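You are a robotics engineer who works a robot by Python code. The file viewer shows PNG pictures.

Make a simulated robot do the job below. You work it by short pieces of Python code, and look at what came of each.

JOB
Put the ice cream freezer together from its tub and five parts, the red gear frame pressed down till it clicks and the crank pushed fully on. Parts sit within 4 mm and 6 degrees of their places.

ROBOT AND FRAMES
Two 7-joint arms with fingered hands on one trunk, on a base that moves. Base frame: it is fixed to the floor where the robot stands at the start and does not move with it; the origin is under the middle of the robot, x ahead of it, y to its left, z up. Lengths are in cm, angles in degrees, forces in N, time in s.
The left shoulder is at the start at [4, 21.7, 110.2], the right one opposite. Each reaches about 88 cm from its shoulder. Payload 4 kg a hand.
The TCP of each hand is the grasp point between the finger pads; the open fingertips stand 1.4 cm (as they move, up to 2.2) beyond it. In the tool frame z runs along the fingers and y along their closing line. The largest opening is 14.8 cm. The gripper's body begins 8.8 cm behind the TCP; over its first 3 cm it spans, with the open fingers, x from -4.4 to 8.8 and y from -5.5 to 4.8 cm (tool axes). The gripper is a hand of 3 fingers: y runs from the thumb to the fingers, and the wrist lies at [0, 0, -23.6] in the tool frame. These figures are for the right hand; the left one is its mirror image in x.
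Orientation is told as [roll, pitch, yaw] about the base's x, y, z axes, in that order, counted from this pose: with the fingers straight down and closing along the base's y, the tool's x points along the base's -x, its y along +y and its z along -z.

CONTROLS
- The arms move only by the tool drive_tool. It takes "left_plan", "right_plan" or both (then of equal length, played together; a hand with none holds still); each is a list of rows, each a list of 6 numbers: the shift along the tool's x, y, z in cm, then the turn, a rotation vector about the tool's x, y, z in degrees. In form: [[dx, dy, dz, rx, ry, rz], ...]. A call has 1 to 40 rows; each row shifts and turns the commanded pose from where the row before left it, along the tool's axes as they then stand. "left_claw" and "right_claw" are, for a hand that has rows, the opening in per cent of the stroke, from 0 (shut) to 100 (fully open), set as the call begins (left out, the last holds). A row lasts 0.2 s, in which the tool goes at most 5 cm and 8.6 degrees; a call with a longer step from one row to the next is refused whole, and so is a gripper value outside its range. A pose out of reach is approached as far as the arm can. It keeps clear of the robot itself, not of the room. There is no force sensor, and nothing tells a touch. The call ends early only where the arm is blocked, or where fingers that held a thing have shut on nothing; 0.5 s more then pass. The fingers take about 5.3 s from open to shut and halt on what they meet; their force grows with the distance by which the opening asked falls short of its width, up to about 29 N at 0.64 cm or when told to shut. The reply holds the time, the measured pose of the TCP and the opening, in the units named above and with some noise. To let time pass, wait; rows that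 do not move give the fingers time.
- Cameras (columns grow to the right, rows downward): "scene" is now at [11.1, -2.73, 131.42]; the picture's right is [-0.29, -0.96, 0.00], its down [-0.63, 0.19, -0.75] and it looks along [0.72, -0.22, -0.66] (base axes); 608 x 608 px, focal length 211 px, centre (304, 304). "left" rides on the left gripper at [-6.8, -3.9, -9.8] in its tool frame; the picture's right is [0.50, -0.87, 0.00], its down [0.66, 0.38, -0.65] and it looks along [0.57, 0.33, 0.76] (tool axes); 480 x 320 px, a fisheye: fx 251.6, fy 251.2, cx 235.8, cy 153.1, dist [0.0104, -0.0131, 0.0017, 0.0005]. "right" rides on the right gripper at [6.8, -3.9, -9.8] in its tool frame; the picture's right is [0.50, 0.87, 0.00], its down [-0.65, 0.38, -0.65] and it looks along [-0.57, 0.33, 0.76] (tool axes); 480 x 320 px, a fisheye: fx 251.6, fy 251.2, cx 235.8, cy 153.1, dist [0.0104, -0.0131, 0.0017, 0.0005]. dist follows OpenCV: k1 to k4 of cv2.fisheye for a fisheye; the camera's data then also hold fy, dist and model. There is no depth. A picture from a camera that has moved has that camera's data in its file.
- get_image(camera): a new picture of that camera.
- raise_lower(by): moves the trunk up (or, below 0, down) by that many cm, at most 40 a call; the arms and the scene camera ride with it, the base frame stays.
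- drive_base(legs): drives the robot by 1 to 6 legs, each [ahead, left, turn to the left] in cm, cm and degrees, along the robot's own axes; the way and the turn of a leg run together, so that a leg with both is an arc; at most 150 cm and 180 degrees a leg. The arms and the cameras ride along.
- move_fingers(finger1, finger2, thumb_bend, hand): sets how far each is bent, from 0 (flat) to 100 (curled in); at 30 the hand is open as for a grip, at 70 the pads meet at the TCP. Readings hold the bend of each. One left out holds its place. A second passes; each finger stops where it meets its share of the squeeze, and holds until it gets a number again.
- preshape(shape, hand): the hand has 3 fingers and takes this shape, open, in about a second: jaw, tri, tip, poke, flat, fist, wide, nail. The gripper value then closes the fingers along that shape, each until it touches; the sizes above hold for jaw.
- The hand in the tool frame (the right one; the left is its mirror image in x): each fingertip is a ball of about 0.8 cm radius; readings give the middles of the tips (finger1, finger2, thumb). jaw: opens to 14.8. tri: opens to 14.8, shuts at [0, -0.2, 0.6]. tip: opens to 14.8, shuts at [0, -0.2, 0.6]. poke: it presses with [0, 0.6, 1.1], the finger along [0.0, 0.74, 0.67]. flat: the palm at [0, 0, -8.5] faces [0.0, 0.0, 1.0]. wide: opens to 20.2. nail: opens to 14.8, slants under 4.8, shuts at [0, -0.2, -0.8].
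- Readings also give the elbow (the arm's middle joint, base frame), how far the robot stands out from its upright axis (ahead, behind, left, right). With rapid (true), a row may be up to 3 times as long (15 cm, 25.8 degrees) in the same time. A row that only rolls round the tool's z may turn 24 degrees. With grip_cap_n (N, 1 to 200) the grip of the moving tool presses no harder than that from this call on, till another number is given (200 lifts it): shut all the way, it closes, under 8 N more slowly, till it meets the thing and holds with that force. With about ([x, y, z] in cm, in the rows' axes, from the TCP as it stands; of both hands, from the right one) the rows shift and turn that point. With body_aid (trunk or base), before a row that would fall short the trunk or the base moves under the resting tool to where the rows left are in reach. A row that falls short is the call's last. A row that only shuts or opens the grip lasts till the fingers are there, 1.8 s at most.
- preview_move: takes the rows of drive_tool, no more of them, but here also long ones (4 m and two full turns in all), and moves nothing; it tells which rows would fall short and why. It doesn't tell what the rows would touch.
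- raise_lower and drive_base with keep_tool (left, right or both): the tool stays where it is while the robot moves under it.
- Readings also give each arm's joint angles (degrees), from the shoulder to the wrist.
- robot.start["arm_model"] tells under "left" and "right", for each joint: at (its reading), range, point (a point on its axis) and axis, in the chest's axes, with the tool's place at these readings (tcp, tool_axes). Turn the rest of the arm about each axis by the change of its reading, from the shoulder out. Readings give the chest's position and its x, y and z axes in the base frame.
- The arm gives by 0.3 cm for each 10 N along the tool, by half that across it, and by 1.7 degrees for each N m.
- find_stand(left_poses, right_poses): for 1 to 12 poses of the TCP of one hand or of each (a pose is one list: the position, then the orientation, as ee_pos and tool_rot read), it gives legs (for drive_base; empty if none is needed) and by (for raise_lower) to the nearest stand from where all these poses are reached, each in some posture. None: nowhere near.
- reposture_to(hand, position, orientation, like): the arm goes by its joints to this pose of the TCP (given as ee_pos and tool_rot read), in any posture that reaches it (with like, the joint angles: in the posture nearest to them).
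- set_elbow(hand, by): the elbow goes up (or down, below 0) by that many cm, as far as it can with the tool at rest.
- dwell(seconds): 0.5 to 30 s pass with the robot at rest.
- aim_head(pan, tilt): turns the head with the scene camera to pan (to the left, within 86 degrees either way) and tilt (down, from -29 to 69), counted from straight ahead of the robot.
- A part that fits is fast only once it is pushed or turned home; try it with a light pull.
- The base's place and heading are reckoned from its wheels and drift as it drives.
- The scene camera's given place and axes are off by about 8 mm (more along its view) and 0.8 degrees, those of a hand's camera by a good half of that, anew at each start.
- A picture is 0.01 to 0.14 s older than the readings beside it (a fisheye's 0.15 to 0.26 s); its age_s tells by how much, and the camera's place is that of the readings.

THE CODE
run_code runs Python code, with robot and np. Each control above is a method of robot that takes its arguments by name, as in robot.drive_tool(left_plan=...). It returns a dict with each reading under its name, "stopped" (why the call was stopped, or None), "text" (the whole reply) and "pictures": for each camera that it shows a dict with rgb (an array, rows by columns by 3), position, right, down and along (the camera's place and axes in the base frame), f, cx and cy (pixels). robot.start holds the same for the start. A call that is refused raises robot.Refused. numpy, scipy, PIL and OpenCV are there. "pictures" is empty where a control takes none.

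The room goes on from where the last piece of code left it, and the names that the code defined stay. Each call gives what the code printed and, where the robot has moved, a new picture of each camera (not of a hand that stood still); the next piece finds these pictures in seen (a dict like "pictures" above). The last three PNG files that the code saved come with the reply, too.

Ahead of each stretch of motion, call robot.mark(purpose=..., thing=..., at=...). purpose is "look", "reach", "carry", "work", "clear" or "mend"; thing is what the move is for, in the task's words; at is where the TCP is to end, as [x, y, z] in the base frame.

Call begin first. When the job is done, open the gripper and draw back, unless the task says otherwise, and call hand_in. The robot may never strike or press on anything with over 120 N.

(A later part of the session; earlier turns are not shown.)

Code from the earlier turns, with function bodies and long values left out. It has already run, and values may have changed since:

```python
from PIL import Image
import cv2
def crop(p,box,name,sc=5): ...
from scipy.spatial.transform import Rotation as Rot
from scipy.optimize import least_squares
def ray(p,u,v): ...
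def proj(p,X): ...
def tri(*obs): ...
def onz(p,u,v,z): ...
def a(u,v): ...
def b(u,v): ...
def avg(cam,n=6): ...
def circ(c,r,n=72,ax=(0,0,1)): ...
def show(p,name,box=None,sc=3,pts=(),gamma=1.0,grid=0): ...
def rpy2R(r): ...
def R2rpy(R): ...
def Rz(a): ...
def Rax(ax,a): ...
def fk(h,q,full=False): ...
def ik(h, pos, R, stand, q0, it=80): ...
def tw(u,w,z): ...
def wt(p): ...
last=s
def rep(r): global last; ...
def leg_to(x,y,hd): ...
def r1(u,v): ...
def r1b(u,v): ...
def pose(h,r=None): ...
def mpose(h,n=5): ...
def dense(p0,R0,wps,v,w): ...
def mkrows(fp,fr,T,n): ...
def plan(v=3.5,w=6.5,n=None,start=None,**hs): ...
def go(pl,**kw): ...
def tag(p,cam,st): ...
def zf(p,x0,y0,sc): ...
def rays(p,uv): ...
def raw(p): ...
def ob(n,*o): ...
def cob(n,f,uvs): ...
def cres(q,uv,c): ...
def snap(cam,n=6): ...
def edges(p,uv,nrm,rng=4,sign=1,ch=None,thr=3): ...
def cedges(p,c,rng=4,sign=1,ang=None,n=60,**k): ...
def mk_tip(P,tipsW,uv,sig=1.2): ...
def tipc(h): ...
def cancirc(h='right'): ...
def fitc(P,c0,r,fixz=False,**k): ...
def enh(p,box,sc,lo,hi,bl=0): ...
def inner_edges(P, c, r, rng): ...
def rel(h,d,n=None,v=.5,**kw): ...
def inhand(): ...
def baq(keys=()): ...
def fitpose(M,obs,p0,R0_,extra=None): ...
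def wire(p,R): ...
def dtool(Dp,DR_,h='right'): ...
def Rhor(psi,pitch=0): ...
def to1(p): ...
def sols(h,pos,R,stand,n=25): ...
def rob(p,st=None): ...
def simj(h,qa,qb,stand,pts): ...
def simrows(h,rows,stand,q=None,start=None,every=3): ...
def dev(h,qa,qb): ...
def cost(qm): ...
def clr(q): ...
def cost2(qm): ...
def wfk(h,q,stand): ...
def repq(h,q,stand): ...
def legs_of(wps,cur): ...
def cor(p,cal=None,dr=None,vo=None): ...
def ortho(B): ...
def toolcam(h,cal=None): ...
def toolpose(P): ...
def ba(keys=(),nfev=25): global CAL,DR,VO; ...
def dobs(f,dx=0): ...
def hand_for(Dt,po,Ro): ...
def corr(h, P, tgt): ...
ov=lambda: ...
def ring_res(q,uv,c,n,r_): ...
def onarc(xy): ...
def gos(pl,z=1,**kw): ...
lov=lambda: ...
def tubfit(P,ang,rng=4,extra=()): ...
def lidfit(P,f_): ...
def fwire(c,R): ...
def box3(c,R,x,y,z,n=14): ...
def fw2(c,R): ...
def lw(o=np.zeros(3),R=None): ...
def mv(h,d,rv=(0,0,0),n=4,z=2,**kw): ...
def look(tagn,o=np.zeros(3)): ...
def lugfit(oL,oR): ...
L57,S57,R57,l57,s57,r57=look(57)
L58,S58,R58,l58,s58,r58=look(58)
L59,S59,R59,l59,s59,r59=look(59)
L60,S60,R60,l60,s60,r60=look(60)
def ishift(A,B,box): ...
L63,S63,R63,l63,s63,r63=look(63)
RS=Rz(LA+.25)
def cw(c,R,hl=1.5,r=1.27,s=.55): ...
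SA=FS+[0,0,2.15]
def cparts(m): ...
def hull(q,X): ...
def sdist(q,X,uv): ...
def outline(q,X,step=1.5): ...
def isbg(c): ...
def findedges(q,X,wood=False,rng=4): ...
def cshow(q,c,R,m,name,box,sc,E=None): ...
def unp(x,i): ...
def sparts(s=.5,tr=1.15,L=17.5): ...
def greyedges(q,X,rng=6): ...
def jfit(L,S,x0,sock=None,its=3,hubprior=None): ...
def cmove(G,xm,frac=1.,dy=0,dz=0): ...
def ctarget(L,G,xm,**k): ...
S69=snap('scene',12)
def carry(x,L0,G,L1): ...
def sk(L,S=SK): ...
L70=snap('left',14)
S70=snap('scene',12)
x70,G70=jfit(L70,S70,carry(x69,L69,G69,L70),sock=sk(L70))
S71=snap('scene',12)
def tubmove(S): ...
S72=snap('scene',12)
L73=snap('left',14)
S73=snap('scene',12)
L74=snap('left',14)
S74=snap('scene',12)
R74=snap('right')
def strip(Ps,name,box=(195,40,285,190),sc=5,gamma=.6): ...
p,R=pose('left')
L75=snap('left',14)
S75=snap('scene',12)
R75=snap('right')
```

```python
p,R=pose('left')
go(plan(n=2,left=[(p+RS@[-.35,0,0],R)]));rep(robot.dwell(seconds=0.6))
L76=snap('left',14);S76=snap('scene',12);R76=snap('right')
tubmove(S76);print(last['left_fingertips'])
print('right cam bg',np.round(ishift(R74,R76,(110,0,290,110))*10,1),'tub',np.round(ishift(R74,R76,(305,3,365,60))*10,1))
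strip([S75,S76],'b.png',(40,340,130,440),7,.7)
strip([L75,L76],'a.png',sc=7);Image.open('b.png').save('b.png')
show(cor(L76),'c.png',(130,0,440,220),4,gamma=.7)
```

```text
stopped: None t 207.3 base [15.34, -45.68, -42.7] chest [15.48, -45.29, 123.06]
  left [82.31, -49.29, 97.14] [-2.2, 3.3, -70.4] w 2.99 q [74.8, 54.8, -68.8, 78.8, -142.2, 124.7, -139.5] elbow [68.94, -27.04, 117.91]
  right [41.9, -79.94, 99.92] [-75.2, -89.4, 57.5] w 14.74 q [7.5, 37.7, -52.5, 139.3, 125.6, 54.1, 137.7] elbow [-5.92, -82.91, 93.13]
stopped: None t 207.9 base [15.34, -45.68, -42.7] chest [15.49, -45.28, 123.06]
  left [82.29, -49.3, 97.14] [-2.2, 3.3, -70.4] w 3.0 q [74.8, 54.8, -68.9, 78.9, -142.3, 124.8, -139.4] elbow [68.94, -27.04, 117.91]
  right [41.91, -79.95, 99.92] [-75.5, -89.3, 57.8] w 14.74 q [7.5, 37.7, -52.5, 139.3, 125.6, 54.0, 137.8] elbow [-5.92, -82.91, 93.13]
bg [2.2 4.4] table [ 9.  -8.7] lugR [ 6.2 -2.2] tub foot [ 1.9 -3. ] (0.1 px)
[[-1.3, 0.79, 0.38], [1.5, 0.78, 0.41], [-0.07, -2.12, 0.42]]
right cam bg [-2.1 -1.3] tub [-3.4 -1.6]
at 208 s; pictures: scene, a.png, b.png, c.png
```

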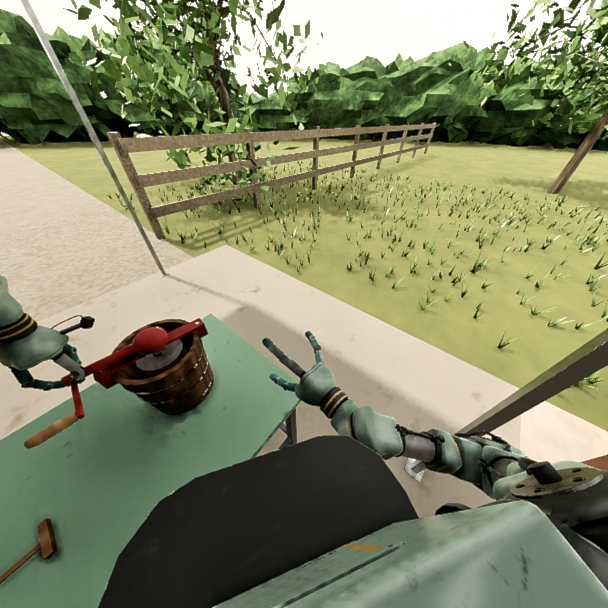

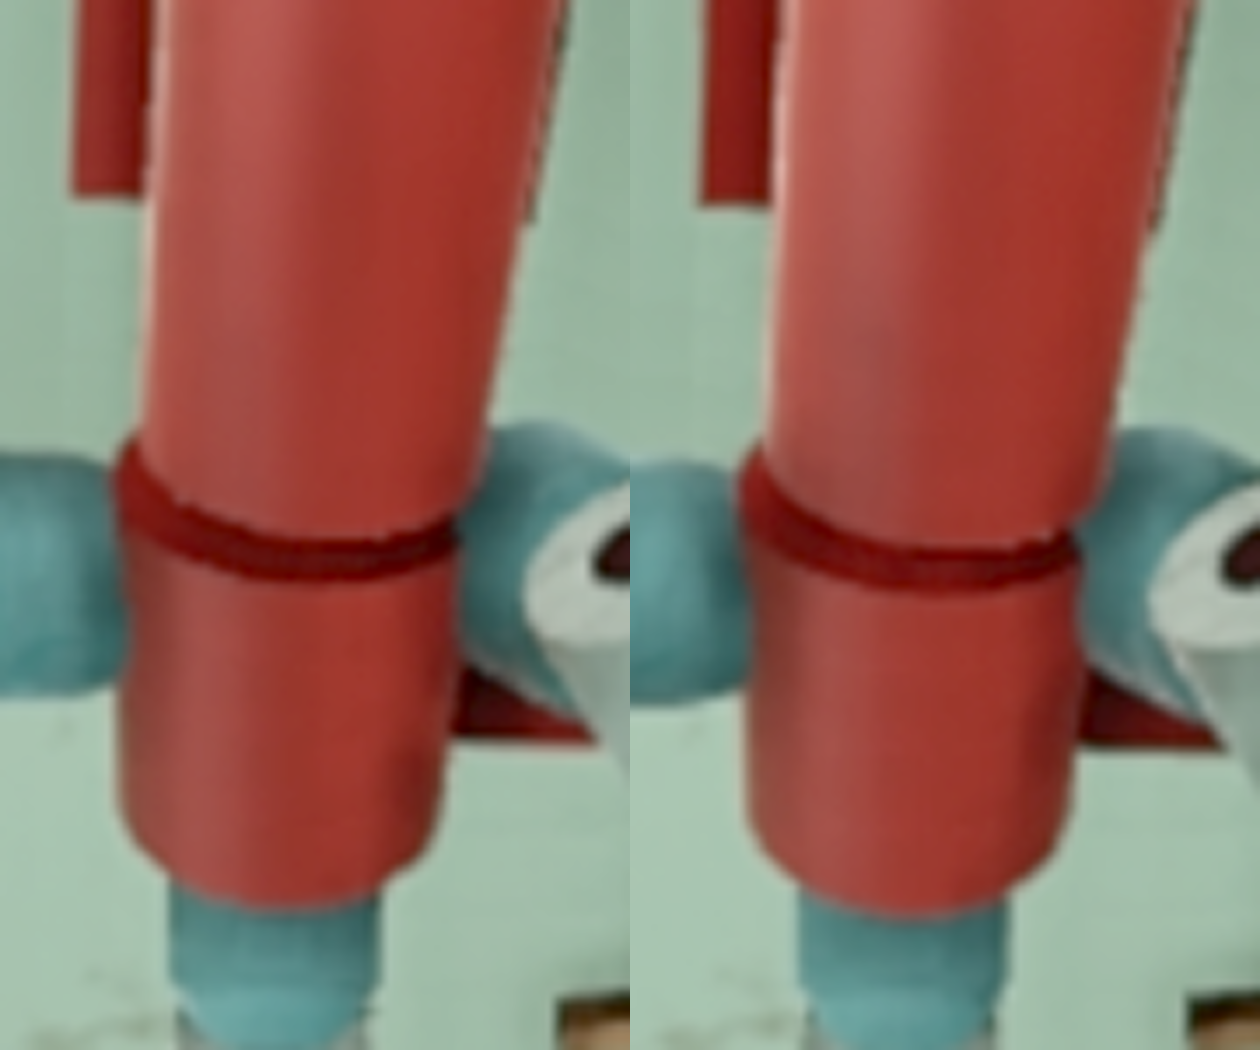

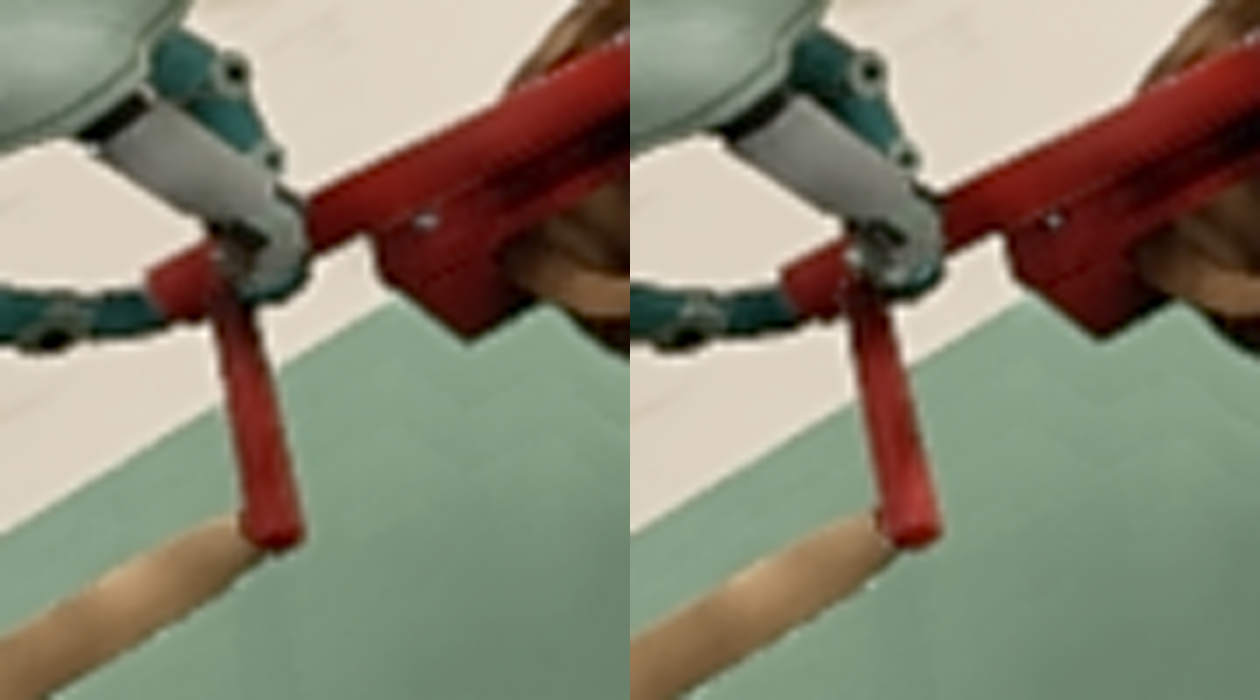

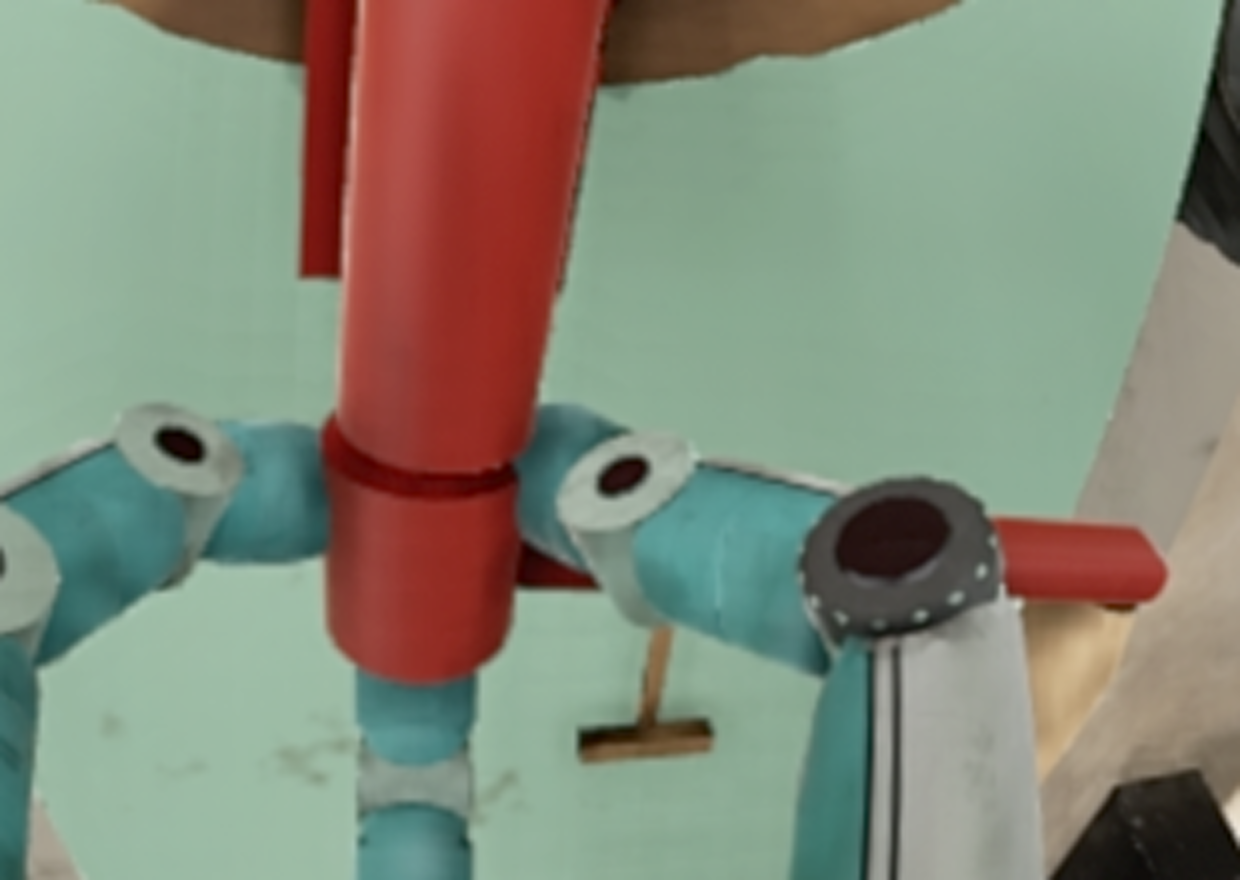

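```python
p,R=pose('left')
go(plan(n=3,left=[(p+RS@[1.1,0,0],R)]));rep(robot.dwell(seconds=0.6))
L77=snap('left',14);S77=snap('scene',12);R77=snap('right')
tubmove(S77);print(last['left_fingertips'])
print('right cam bg',np.round(ishift(R74,R77,(110,0,290,110))*10,1),'tub',np.round(ishift(R74,R77,(305,3,365,60))*10,1))
strip([S76,S77],'b.png',(40,340,130,440),7,.7)
strip([L76,L77],'a.png',sc=7);Image.open('b.png').save('b.png')
show(cor(L77),'c.png',(130,0,440,220),4,gamma=.7)
```

```text
stopped: None t 209.0 base [15.33, -45.71, -42.7] chest [15.42, -45.56, 123.02]
  left [82.3, -49.27, 97.16] [-2.7, 3.2, -70.7] w 2.98 q [74.6, 55.4, -68.7, 79.0, -141.5, 124.3, -139.8] elbow [68.83, -26.6, 117.8]
  right [41.67, -80.08, 99.91] [-72.9, -89.6, 55.1] w 14.74 q [7.5, 37.7, -52.5, 139.4, 125.5, 54.1, 137.7] elbow [-5.72, -82.93, 92.95]
stopped: None t 209.6 base [15.34, -45.69, -42.7] chest [15.44, -45.56, 123.02]
  left [82.34, -49.29, 97.09] [-2.4, 3.1, -70.7] w 2.98 q [74.5, 55.6, -68.7, 79.1, -141.4, 124.2, -139.7] elbow [69.08, -26.4, 118.02]
  right [41.7, -80.04, 99.91] [-72.3, -89.5, 54.5] w 14.74 q [7.4, 37.7, -52.5, 139.4, 125.5, 54.1, 137.7] elbow [-5.72, -82.93, 92.95]
bg [-0.6 -0.2] table [-0.2  2.1] lugR [-0.8 -0.3] tub foot [-4.8  3.4] (0.1 px)
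[[-1.12, 0.87, 0.31], [1.32, 0.81, 0.26], [-0.07, -2.12, 0.42]]
right cam bg [2.  0.6] tub [3.4 2. ]
at 210 s; pictures: scene, right, a.png, b.png, c.png
```

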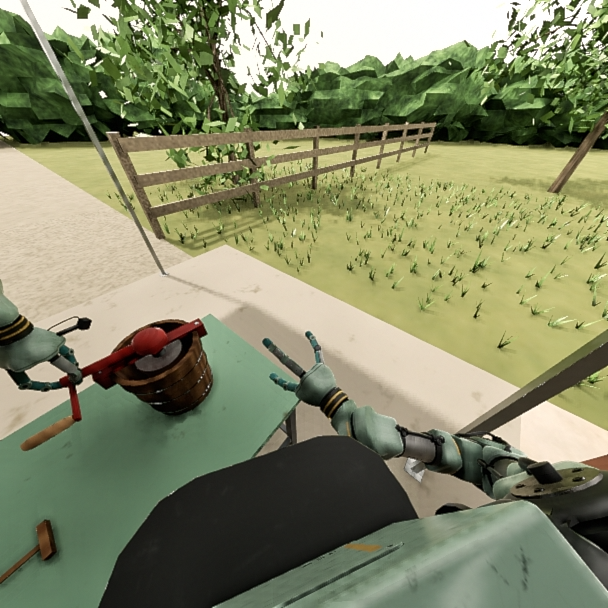

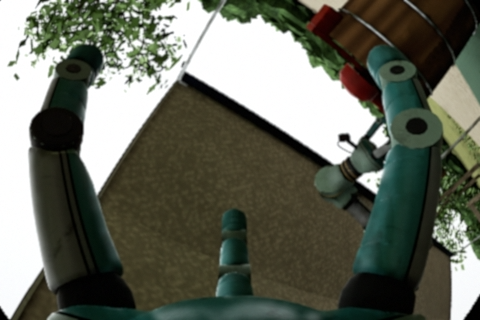

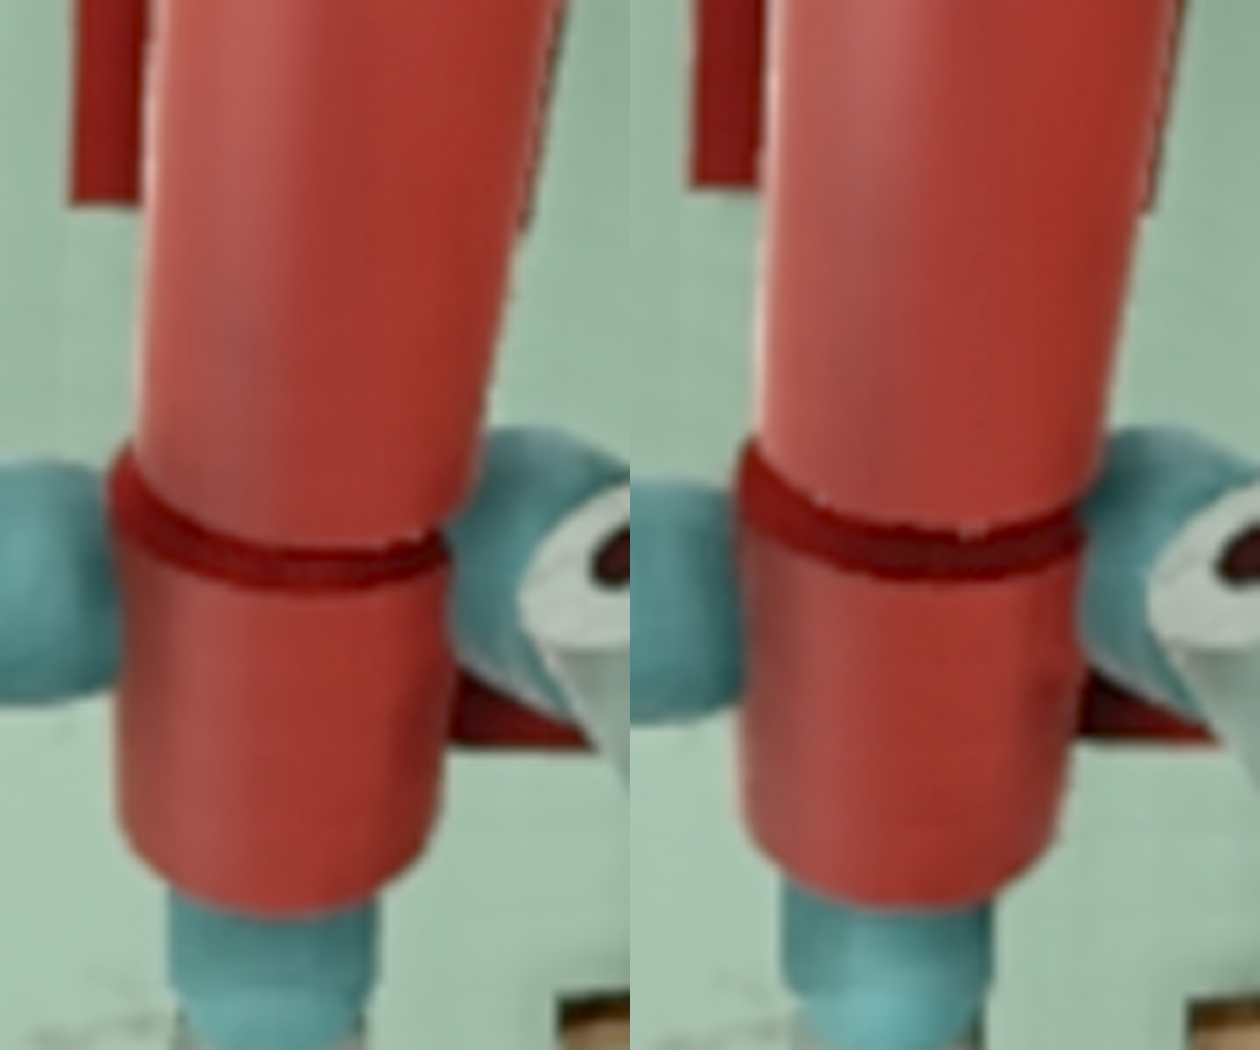

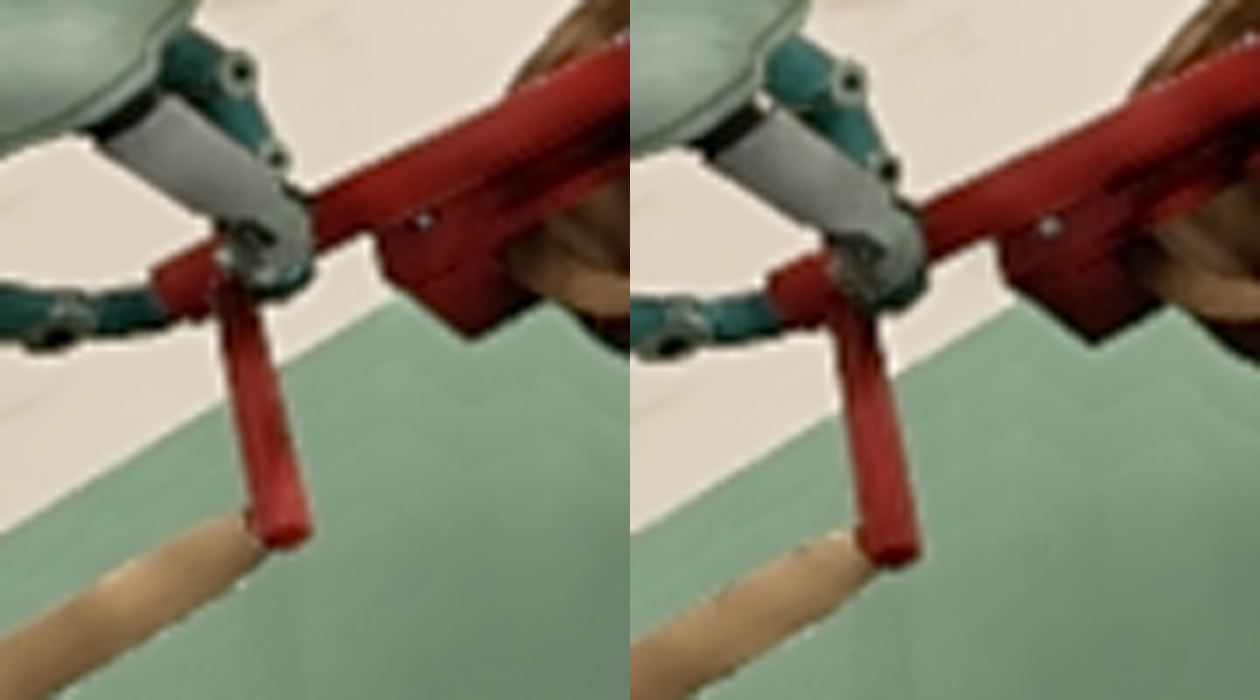

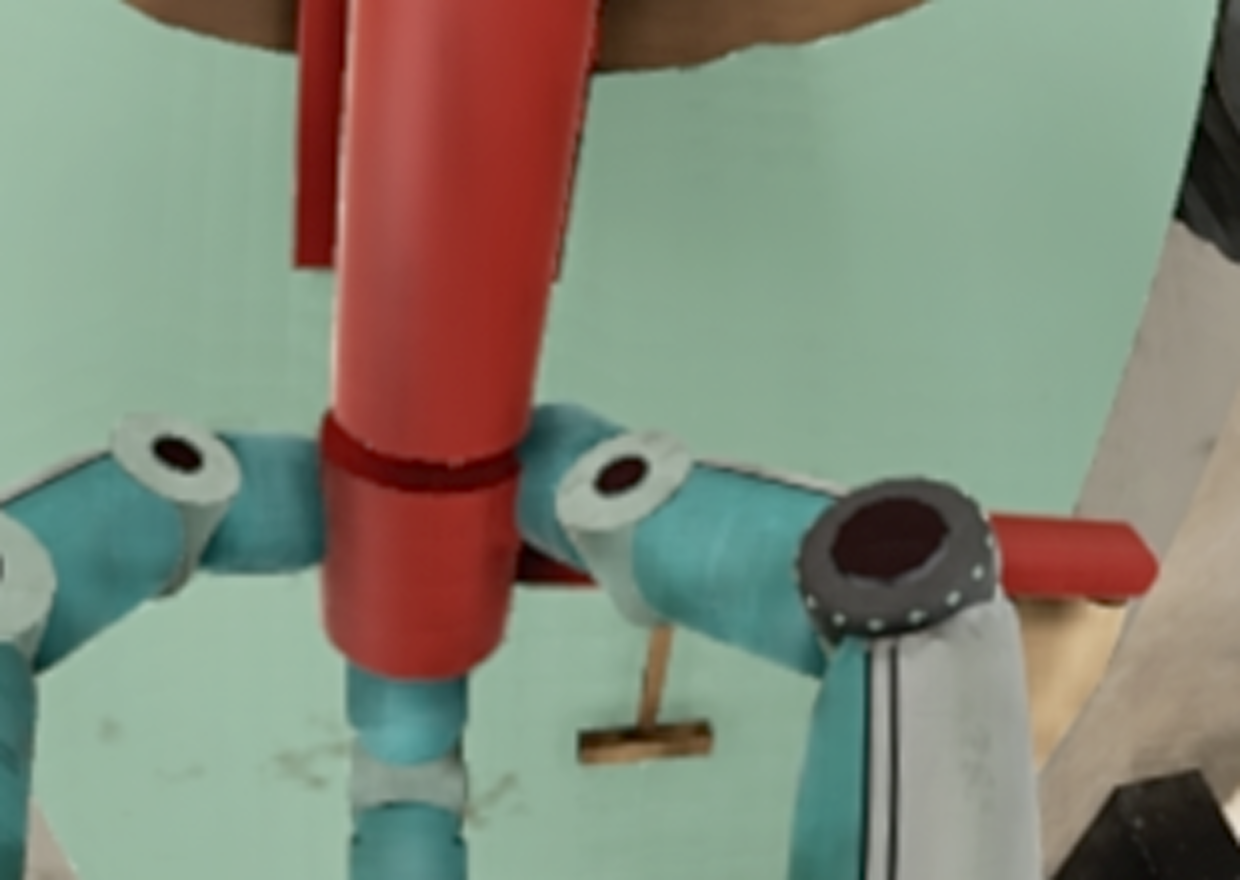

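```python
rep(robot.dwell(seconds=1.0));L78=snap('left',14);S78=snap('scene',12);R78=snap('right')
def gray(P): return cv2.cvtColor(np.asarray(raw(P)['rgb']).astype(np.uint8),cv2.COLOR_RGB2GRAY)
def camrot(A,B,boxes):
    q=cor(A);rows_=[];rhs=[]
    for bx in boxes:
        try:s=ishift(A,B,bx)
        except Exception: continue
        u=np.array([[(bx[0]+bx[2])/2,(bx[1]+bx[3])/2]]);d=rays(q,u)[0]
        J=np.array([(proj(q,q['position']+d-1e-4*np.cross(e,d))[0]-u[0])/1e-4 for e in np.eye(3)]).T;rows_.append(J);rhs.append(s)
    J=np.vstack(rows_);r=np.concatenate(rhs);so=least_squares(lambda w:J@w*1e-3-r,np.zeros(3),loss='soft_l1',f_scale=.03);return so.x
BX=[(x,y,x+70,y+60) for x in range(0,540,66) for y in (70,130)]+[(x,190,x+70,250) for x in range(180,540,66)]
for n,P in (('58 touch',S58),('59',S59),('60 press',S60),('63 pull',S63)): print(n,(RS.T@camrot(S57,P,BX)).round(2))
for n,P in (('69',S69),('71',S71),('72',S72),('73',S73),('74',S74),('75',S75),('76 push',S76),('77 pull',S77),('78',S78)): print(n,(RS.T@camrot(S70,P,BX)).round(2))
strip([L74,L77,L78],'a.png',(195,50,285,180),5);Image.open('a.png').save('a.png')
for P in (L74,L75,L76,L77,L78):
    g=np.asarray(raw(P)['rgb']).astype(float)[105:135,236:246,1].mean(1);t=np.arange(105,135);i=g.argmin();h1=(g[:5].mean()+g[i])/2;h2=(g[-5:].mean()+g[i])/2
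    tt=np.arange(105,134,.02);gg=np.interp(tt,t,g);a=tt[np.argmax(gg<h1)];b=tt[len(tt)-1-np.argmax(gg[::-1]<h2)];print(round(a,2),round(b,2),'gap px',round(b-a,2))
```

```text
stopped: None t 210.6 base [15.34, -45.68, -42.7] chest [15.44, -45.56, 123.02]
  left [82.35, -49.26, 97.09] [-2.5, 3.1, -70.6] w 2.99 q [74.5, 55.6, -68.7, 79.1, -141.4, 124.2, -139.7] elbow [68.89, -26.24, 117.73]
  right [41.71, -80.04, 99.9] [-72.3, -89.5, 54.5] w 14.74 q [7.4, 37.7, -52.5, 139.4, 125.5, 54.1, 137.7] elbow [-5.72, -82.93, 92.95]
58 touch [-0.42 -0.19 -0.23]
59 [-1.61  0.43 -0.37]
60 press [-2.5   1.16 -0.4 ]
63 pull [ 0.68 -0.85  0.01]
69 [ 0.02  0.01 -0.01]
71 [-0.04  0.39  0.26]
72 [-0.13  0.16  0.16]
73 [-0.1   0.2   0.16]
74 [-0.07  0.48  0.36]
75 [0.04 1.14 0.68]
76 push [-0.17  2.03  1.22]
77 pull [-0.2  -0.39 -0.13]
78 [-0.21 -0.44 -0.07]
115.36 122.44 gap px 7.08
116.5 122.94 gap px 6.44
117.72 124.42 gap px 6.7
115.48 122.86 gap px 7.38
113.92 122.62 gap px 8.7
at 211 s; pictures: scene, t1.png, a.png
```

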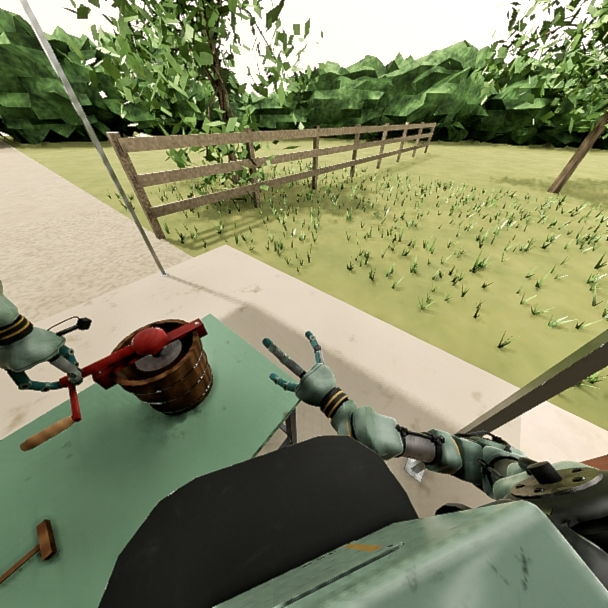

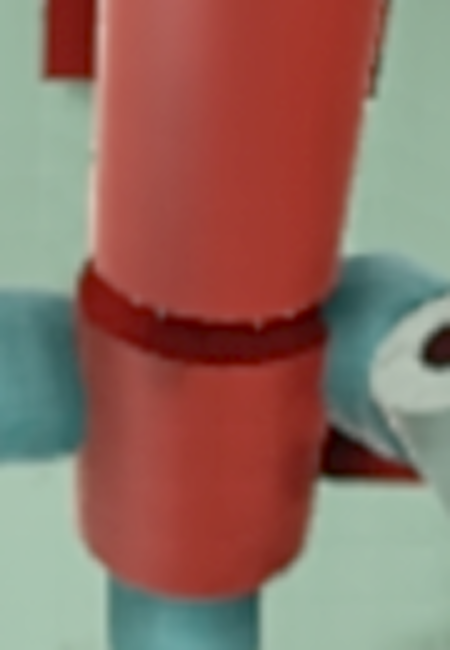

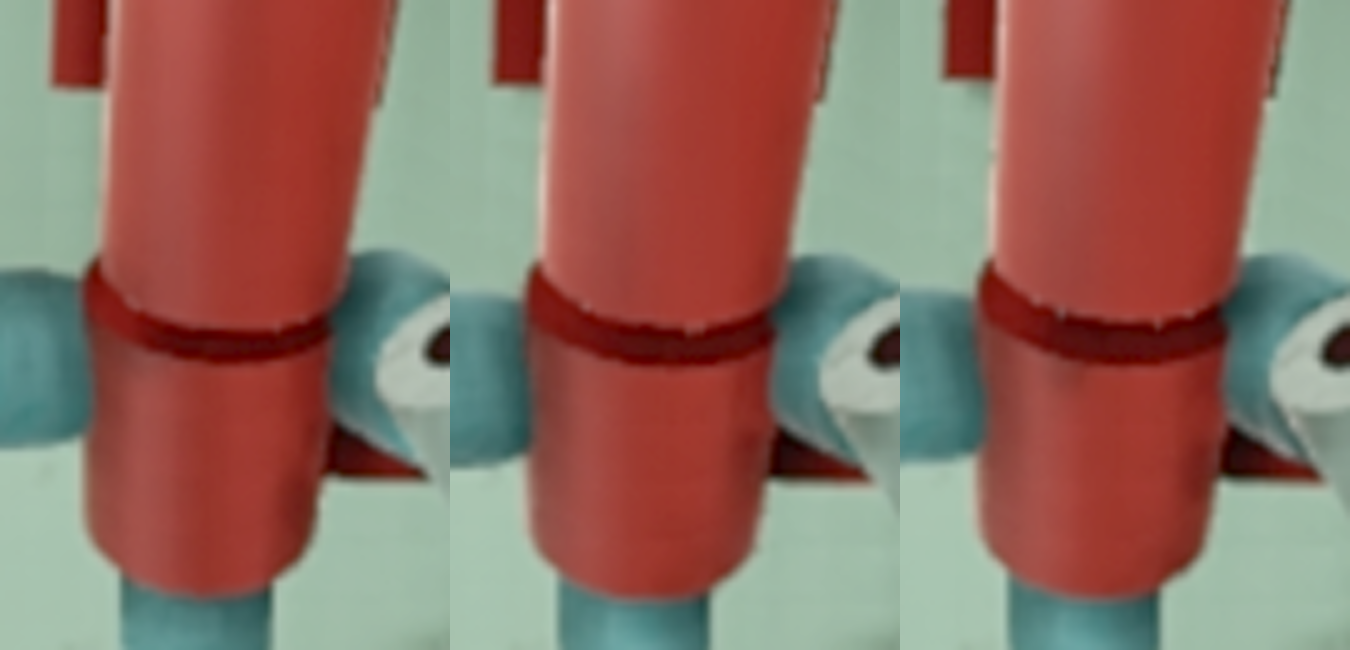

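```python
def gap(P):
    g=np.asarray(raw(P)['rgb']).astype(float)[98:135,236:246,1].mean(1);t=np.arange(98,135);i=g.argmin();h1=(g[:4].mean()+g[i])/2;h2=(g[-5:].mean()+g[i])/2
    tt=np.arange(98,134,.02);gg=np.interp(tt,t,g);a=tt[np.argmax(gg<h1)];b=tt[len(tt)-1-np.argmax(gg[::-1]<h2)];return round(a,2),round(b,2),round(b-a,2)
def cstep(d,n=2,dw=.8,rv=(0,0,0)):
    p,R=pose('left');go(plan(n=n,left=[(p+RS@np.array(d,float),Rot.from_rotvec(np.radians(RS@np.array(rv,float))).as_matrix()@R)]));rep(robot.dwell(seconds=dw))
    L=snap('left',14);S=snap('scene',12);print('gap',gap(L),'gauge',(RS.T@camrot(S70,S,BX)).round(2),last['left_fingertips']);tubmove(S);return L,S
L79,S79=cstep([.25,0,0],1)
strip([S78,S79],'b.png',(40,340,130,440),7,.7)
strip([L78,L79],'a.png',sc=7);Image.open('b.png').save('b.png')
show(cor(L79),'c.png',(130,0,440,220),4,gamma=.7)
```

```text
stopped: None t 211.2 base [15.34, -45.69, -42.7] chest [15.44, -45.56, 123.02]
  left [82.43, -48.87, 97.05] [-2.5, 3.1, -70.6] w 2.96 q [74.5, 55.8, -68.7, 79.1, -141.3, 124.1, -139.9] elbow [68.79, -26.2, 117.86]
  right [41.71, -80.04, 99.9] [-72.2, -89.5, 54.4] w 14.74 q [7.4, 37.7, -52.5, 139.4, 125.5, 54.1, 137.7] elbow [-5.72, -82.93, 92.95]
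stopped: None t 212.0 base [15.34, -45.69, -42.7] chest [15.44, -45.57, 123.02]
  left [82.44, -48.86, 97.04] [-2.5, 3.1, -70.6] w 3.01 q [74.5, 55.8, -68.7, 79.1, -141.3, 124.1, -139.9] elbow [68.79, -26.2, 117.86]
  right [41.71, -80.05, 99.9] [-71.7, -89.5, 54.0] w 14.74 q [7.4, 37.7, -52.5, 139.4, 125.5, 54.1, 137.7] elbow [-5.72, -82.93, 92.95]
gap (np.float64(110.18), np.float64(121.3), np.float64(11.12)) gauge [-0.18 -0.52 -0.15] [[-1.31, 0.84, 0.32], [1.32, 0.81, 0.26], [-0.07, -2.12, 0.42]]
bg [-0.3 -0.4] table [-0.1  2. ] lugR [-0.8 -0.1] tub foot [-4.8  3.5] (0.1 px)
at 212 s; pictures: scene, a.png, b.png, c.png
```

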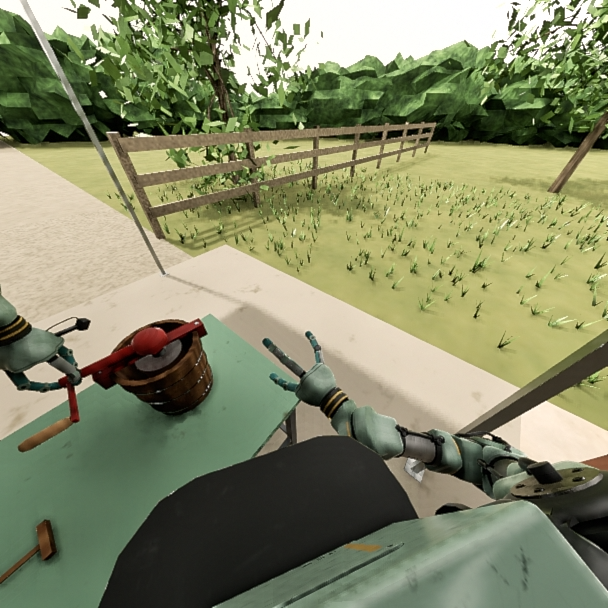

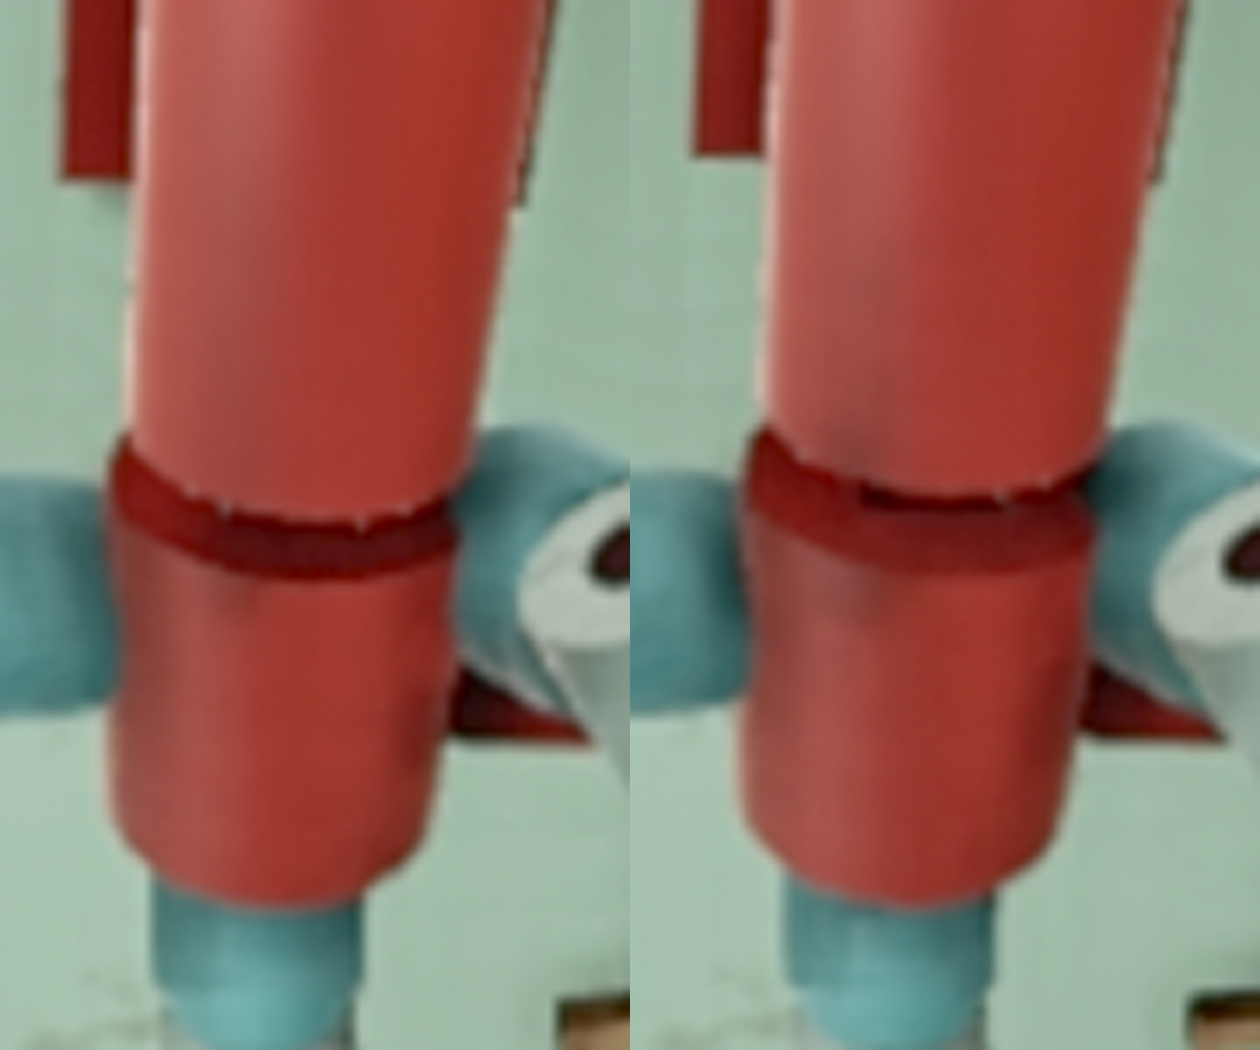

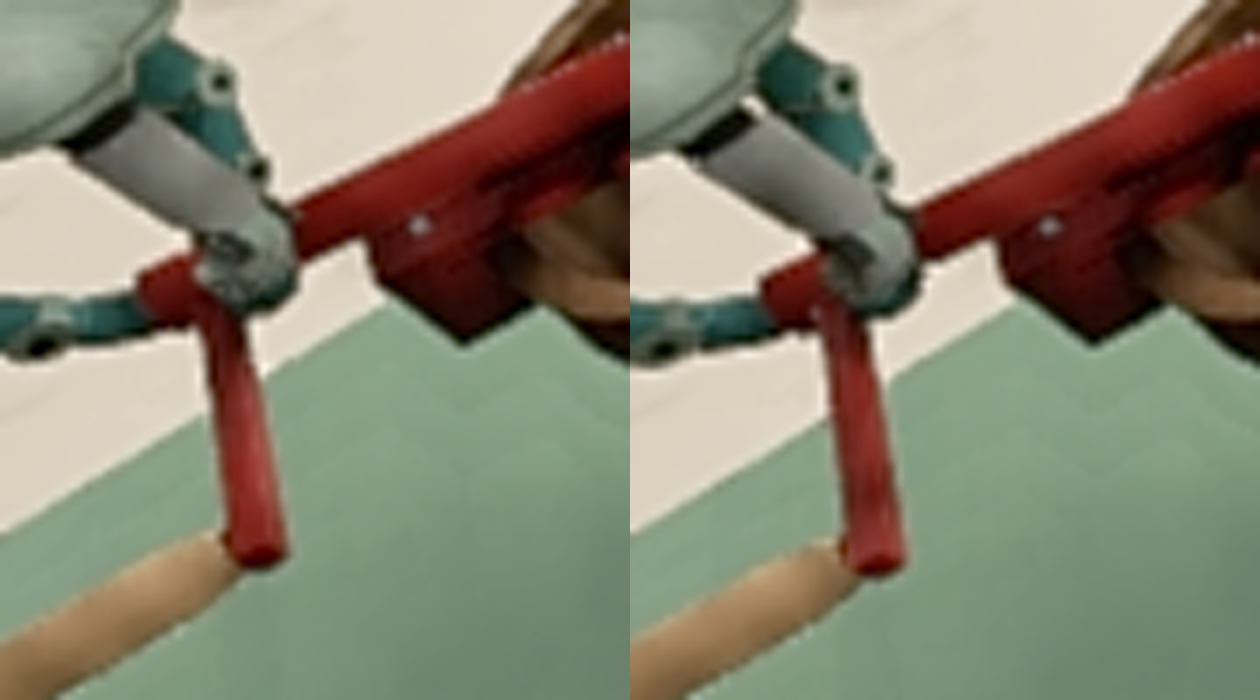

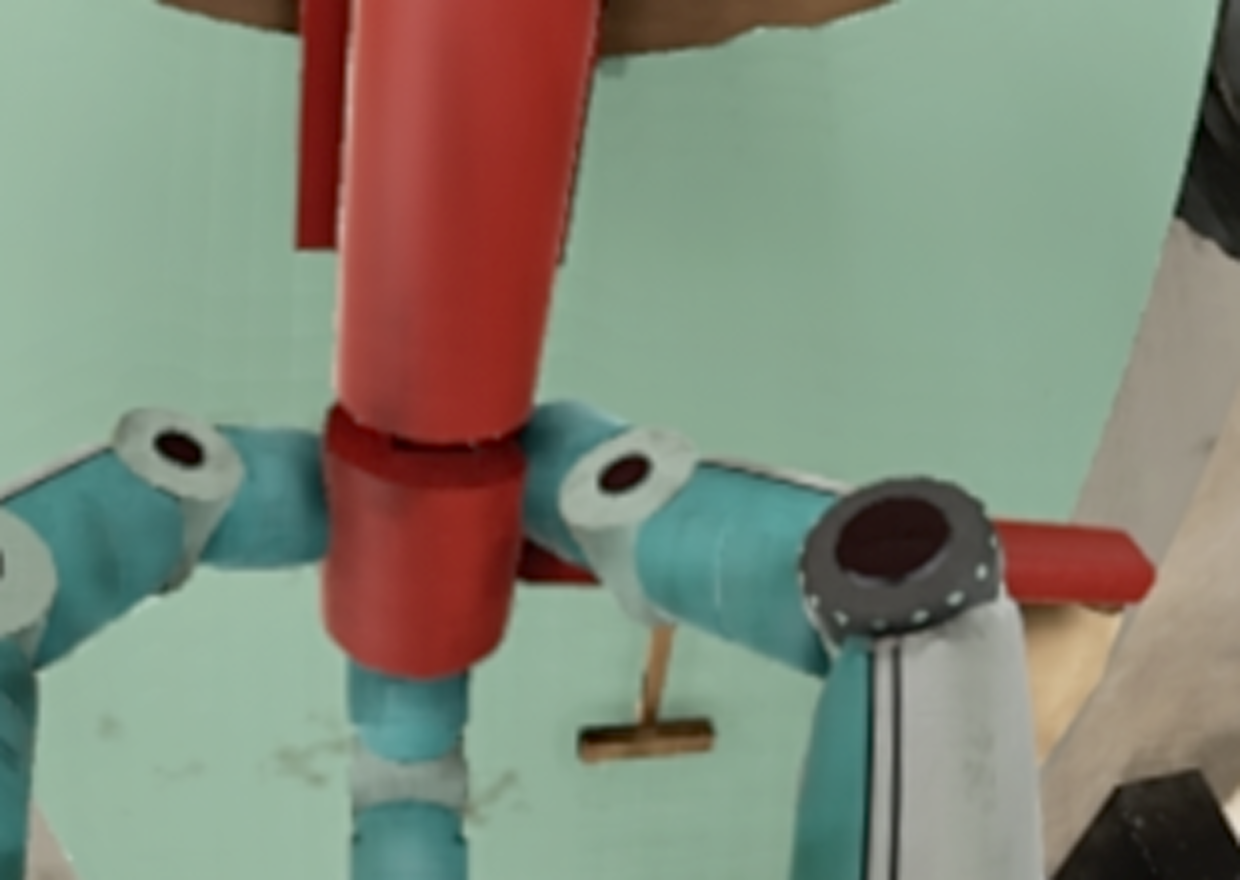

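```python
robot.mark(purpose='work',thing='crank',at=(SA+RS@[19.6,-.27,.4]).tolist())
L80,S80=cstep([.6,0,0],2)
L81,S81=cstep([.7,0,0],2)
x81,G81=jfit(L81,S81,carry(x70,L70,G70,L81))
strip([L80,L81],'c.png',sc=7)
```

```text
stopped: None t 212.9 base [15.34, -45.69, -42.7] chest [15.44, -45.56, 123.02]
  left [82.68, -48.36, 97.0] [-2.6, 3.1, -70.7] w 3.02 q [74.4, 56.6, -68.7, 79.2, -141.0, 123.9, -140.4] elbow [68.97, -25.77, 118.15]
  right [41.71, -80.04, 99.9] [-71.9, -89.5, 54.1] w 14.74 q [7.4, 37.7, -52.5, 139.4, 125.5, 54.1, 137.7] elbow [-5.72, -82.93, 92.95]
stopped: None t 213.7 base [15.34, -45.69, -42.7] chest [15.45, -45.57, 123.02]
  left [82.68, -48.35, 97.0] [-2.6, 3.1, -70.7] w 3.02 q [74.4, 56.6, -68.7, 79.2, -141.0, 123.9, -140.4] elbow [68.97, -25.77, 118.15]
  right [41.71, -80.04, 99.9] [-71.9, -89.5, 54.1] w 14.74 q [7.4, 37.7, -52.5, 139.4, 125.5, 54.1, 137.7] elbow [-5.72, -82.93, 92.95]
gap (np.float64(106.2), np.float64(113.44), np.float64(7.24)) gauge [-0.17 -0.49 -0.15] [[-1.31, 0.84, 0.32], [1.32, 0.81, 0.26], [-0.07, -2.12, 0.42]]
bg [-0.5 -0.4] table [-0.4  2. ] lugR [-0.8 -0.3] tub foot [-4.9  3.5] (0.1 px)
stopped: None t 214.4 base [15.34, -45.69, -42.7] chest [15.47, -45.56, 123.02]
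  left [82.86, -47.61, 97.19] [-2.5, 3.1, -70.5] w 3.02 q [74.3, 57.5, -68.7, 79.5, -140.7, 123.6, -140.8] elbow [68.8, -25.06, 117.94]
  right [41.72, -80.04, 99.9] [-71.5, -89.5, 54.0] w 14.74 q [7.4, 37.7, -52.5, 139.4, 125.5, 54.1, 137.7] elbow [-5.72, -82.93, 92.95]
stopped: None t 215.2 base [15.34, -45.69, -42.7] chest [15.47, -45.57, 123.02]
  left [82.86, -47.59, 97.19] [-2.5, 3.1, -70.5] w 3.02 q [74.3, 57.5, -68.7, 79.5, -140.7, 123.6, -140.8] elbow [68.61, -25.22, 117.96]
  right [41.72, -80.05, 99.9] [-70.9, -89.4, 53.3] w 14.74 q [7.4, 37.7, -52.5, 139.4, 125.5, 54.1, 137.7] elbow [-5.72, -82.93, 92.95]
gap (np.float64(107.72), np.float64(117.66), np.float64(9.94)) gauge [-0.12 -0.55 -0.23] [[-1.31, 0.84, 0.32], [1.32, 0.81, 0.26], [-0.07, -2.12, 0.42]]
bg [-0.6 -1. ] table [-0.7  2.1] lugR [-0.7 -0.2] tub foot [-5.   4.1] (0.1 px)
x [18.18 -0.    0.16 -1.    2.04  0.25 -0.14 -0.05  0.08 -0.34  0.18  0.24 -0.15  0.48  1.15 17.5 ] 
sd [0.02 0.01 0.03 0.15 0.66 0.12 0.03 0.01 0.07 0.15 0.06 0.11 0.11 0.01 0.01 0.08] [60, 53, 0, 18, 120] [5, 30, 30, 0, 19]
socket mouth in shaft frame [16.8   0.05  0.13] hub [18.32  0.06  0.08] rot [-1.01  2.03  0.59]
hub - tcp [-0.38  0.24 -0.22] in tool [-0.18 -0.41  0.23]
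at 215 s; pictures: scene, left, b.png, t1.png, c.png
```

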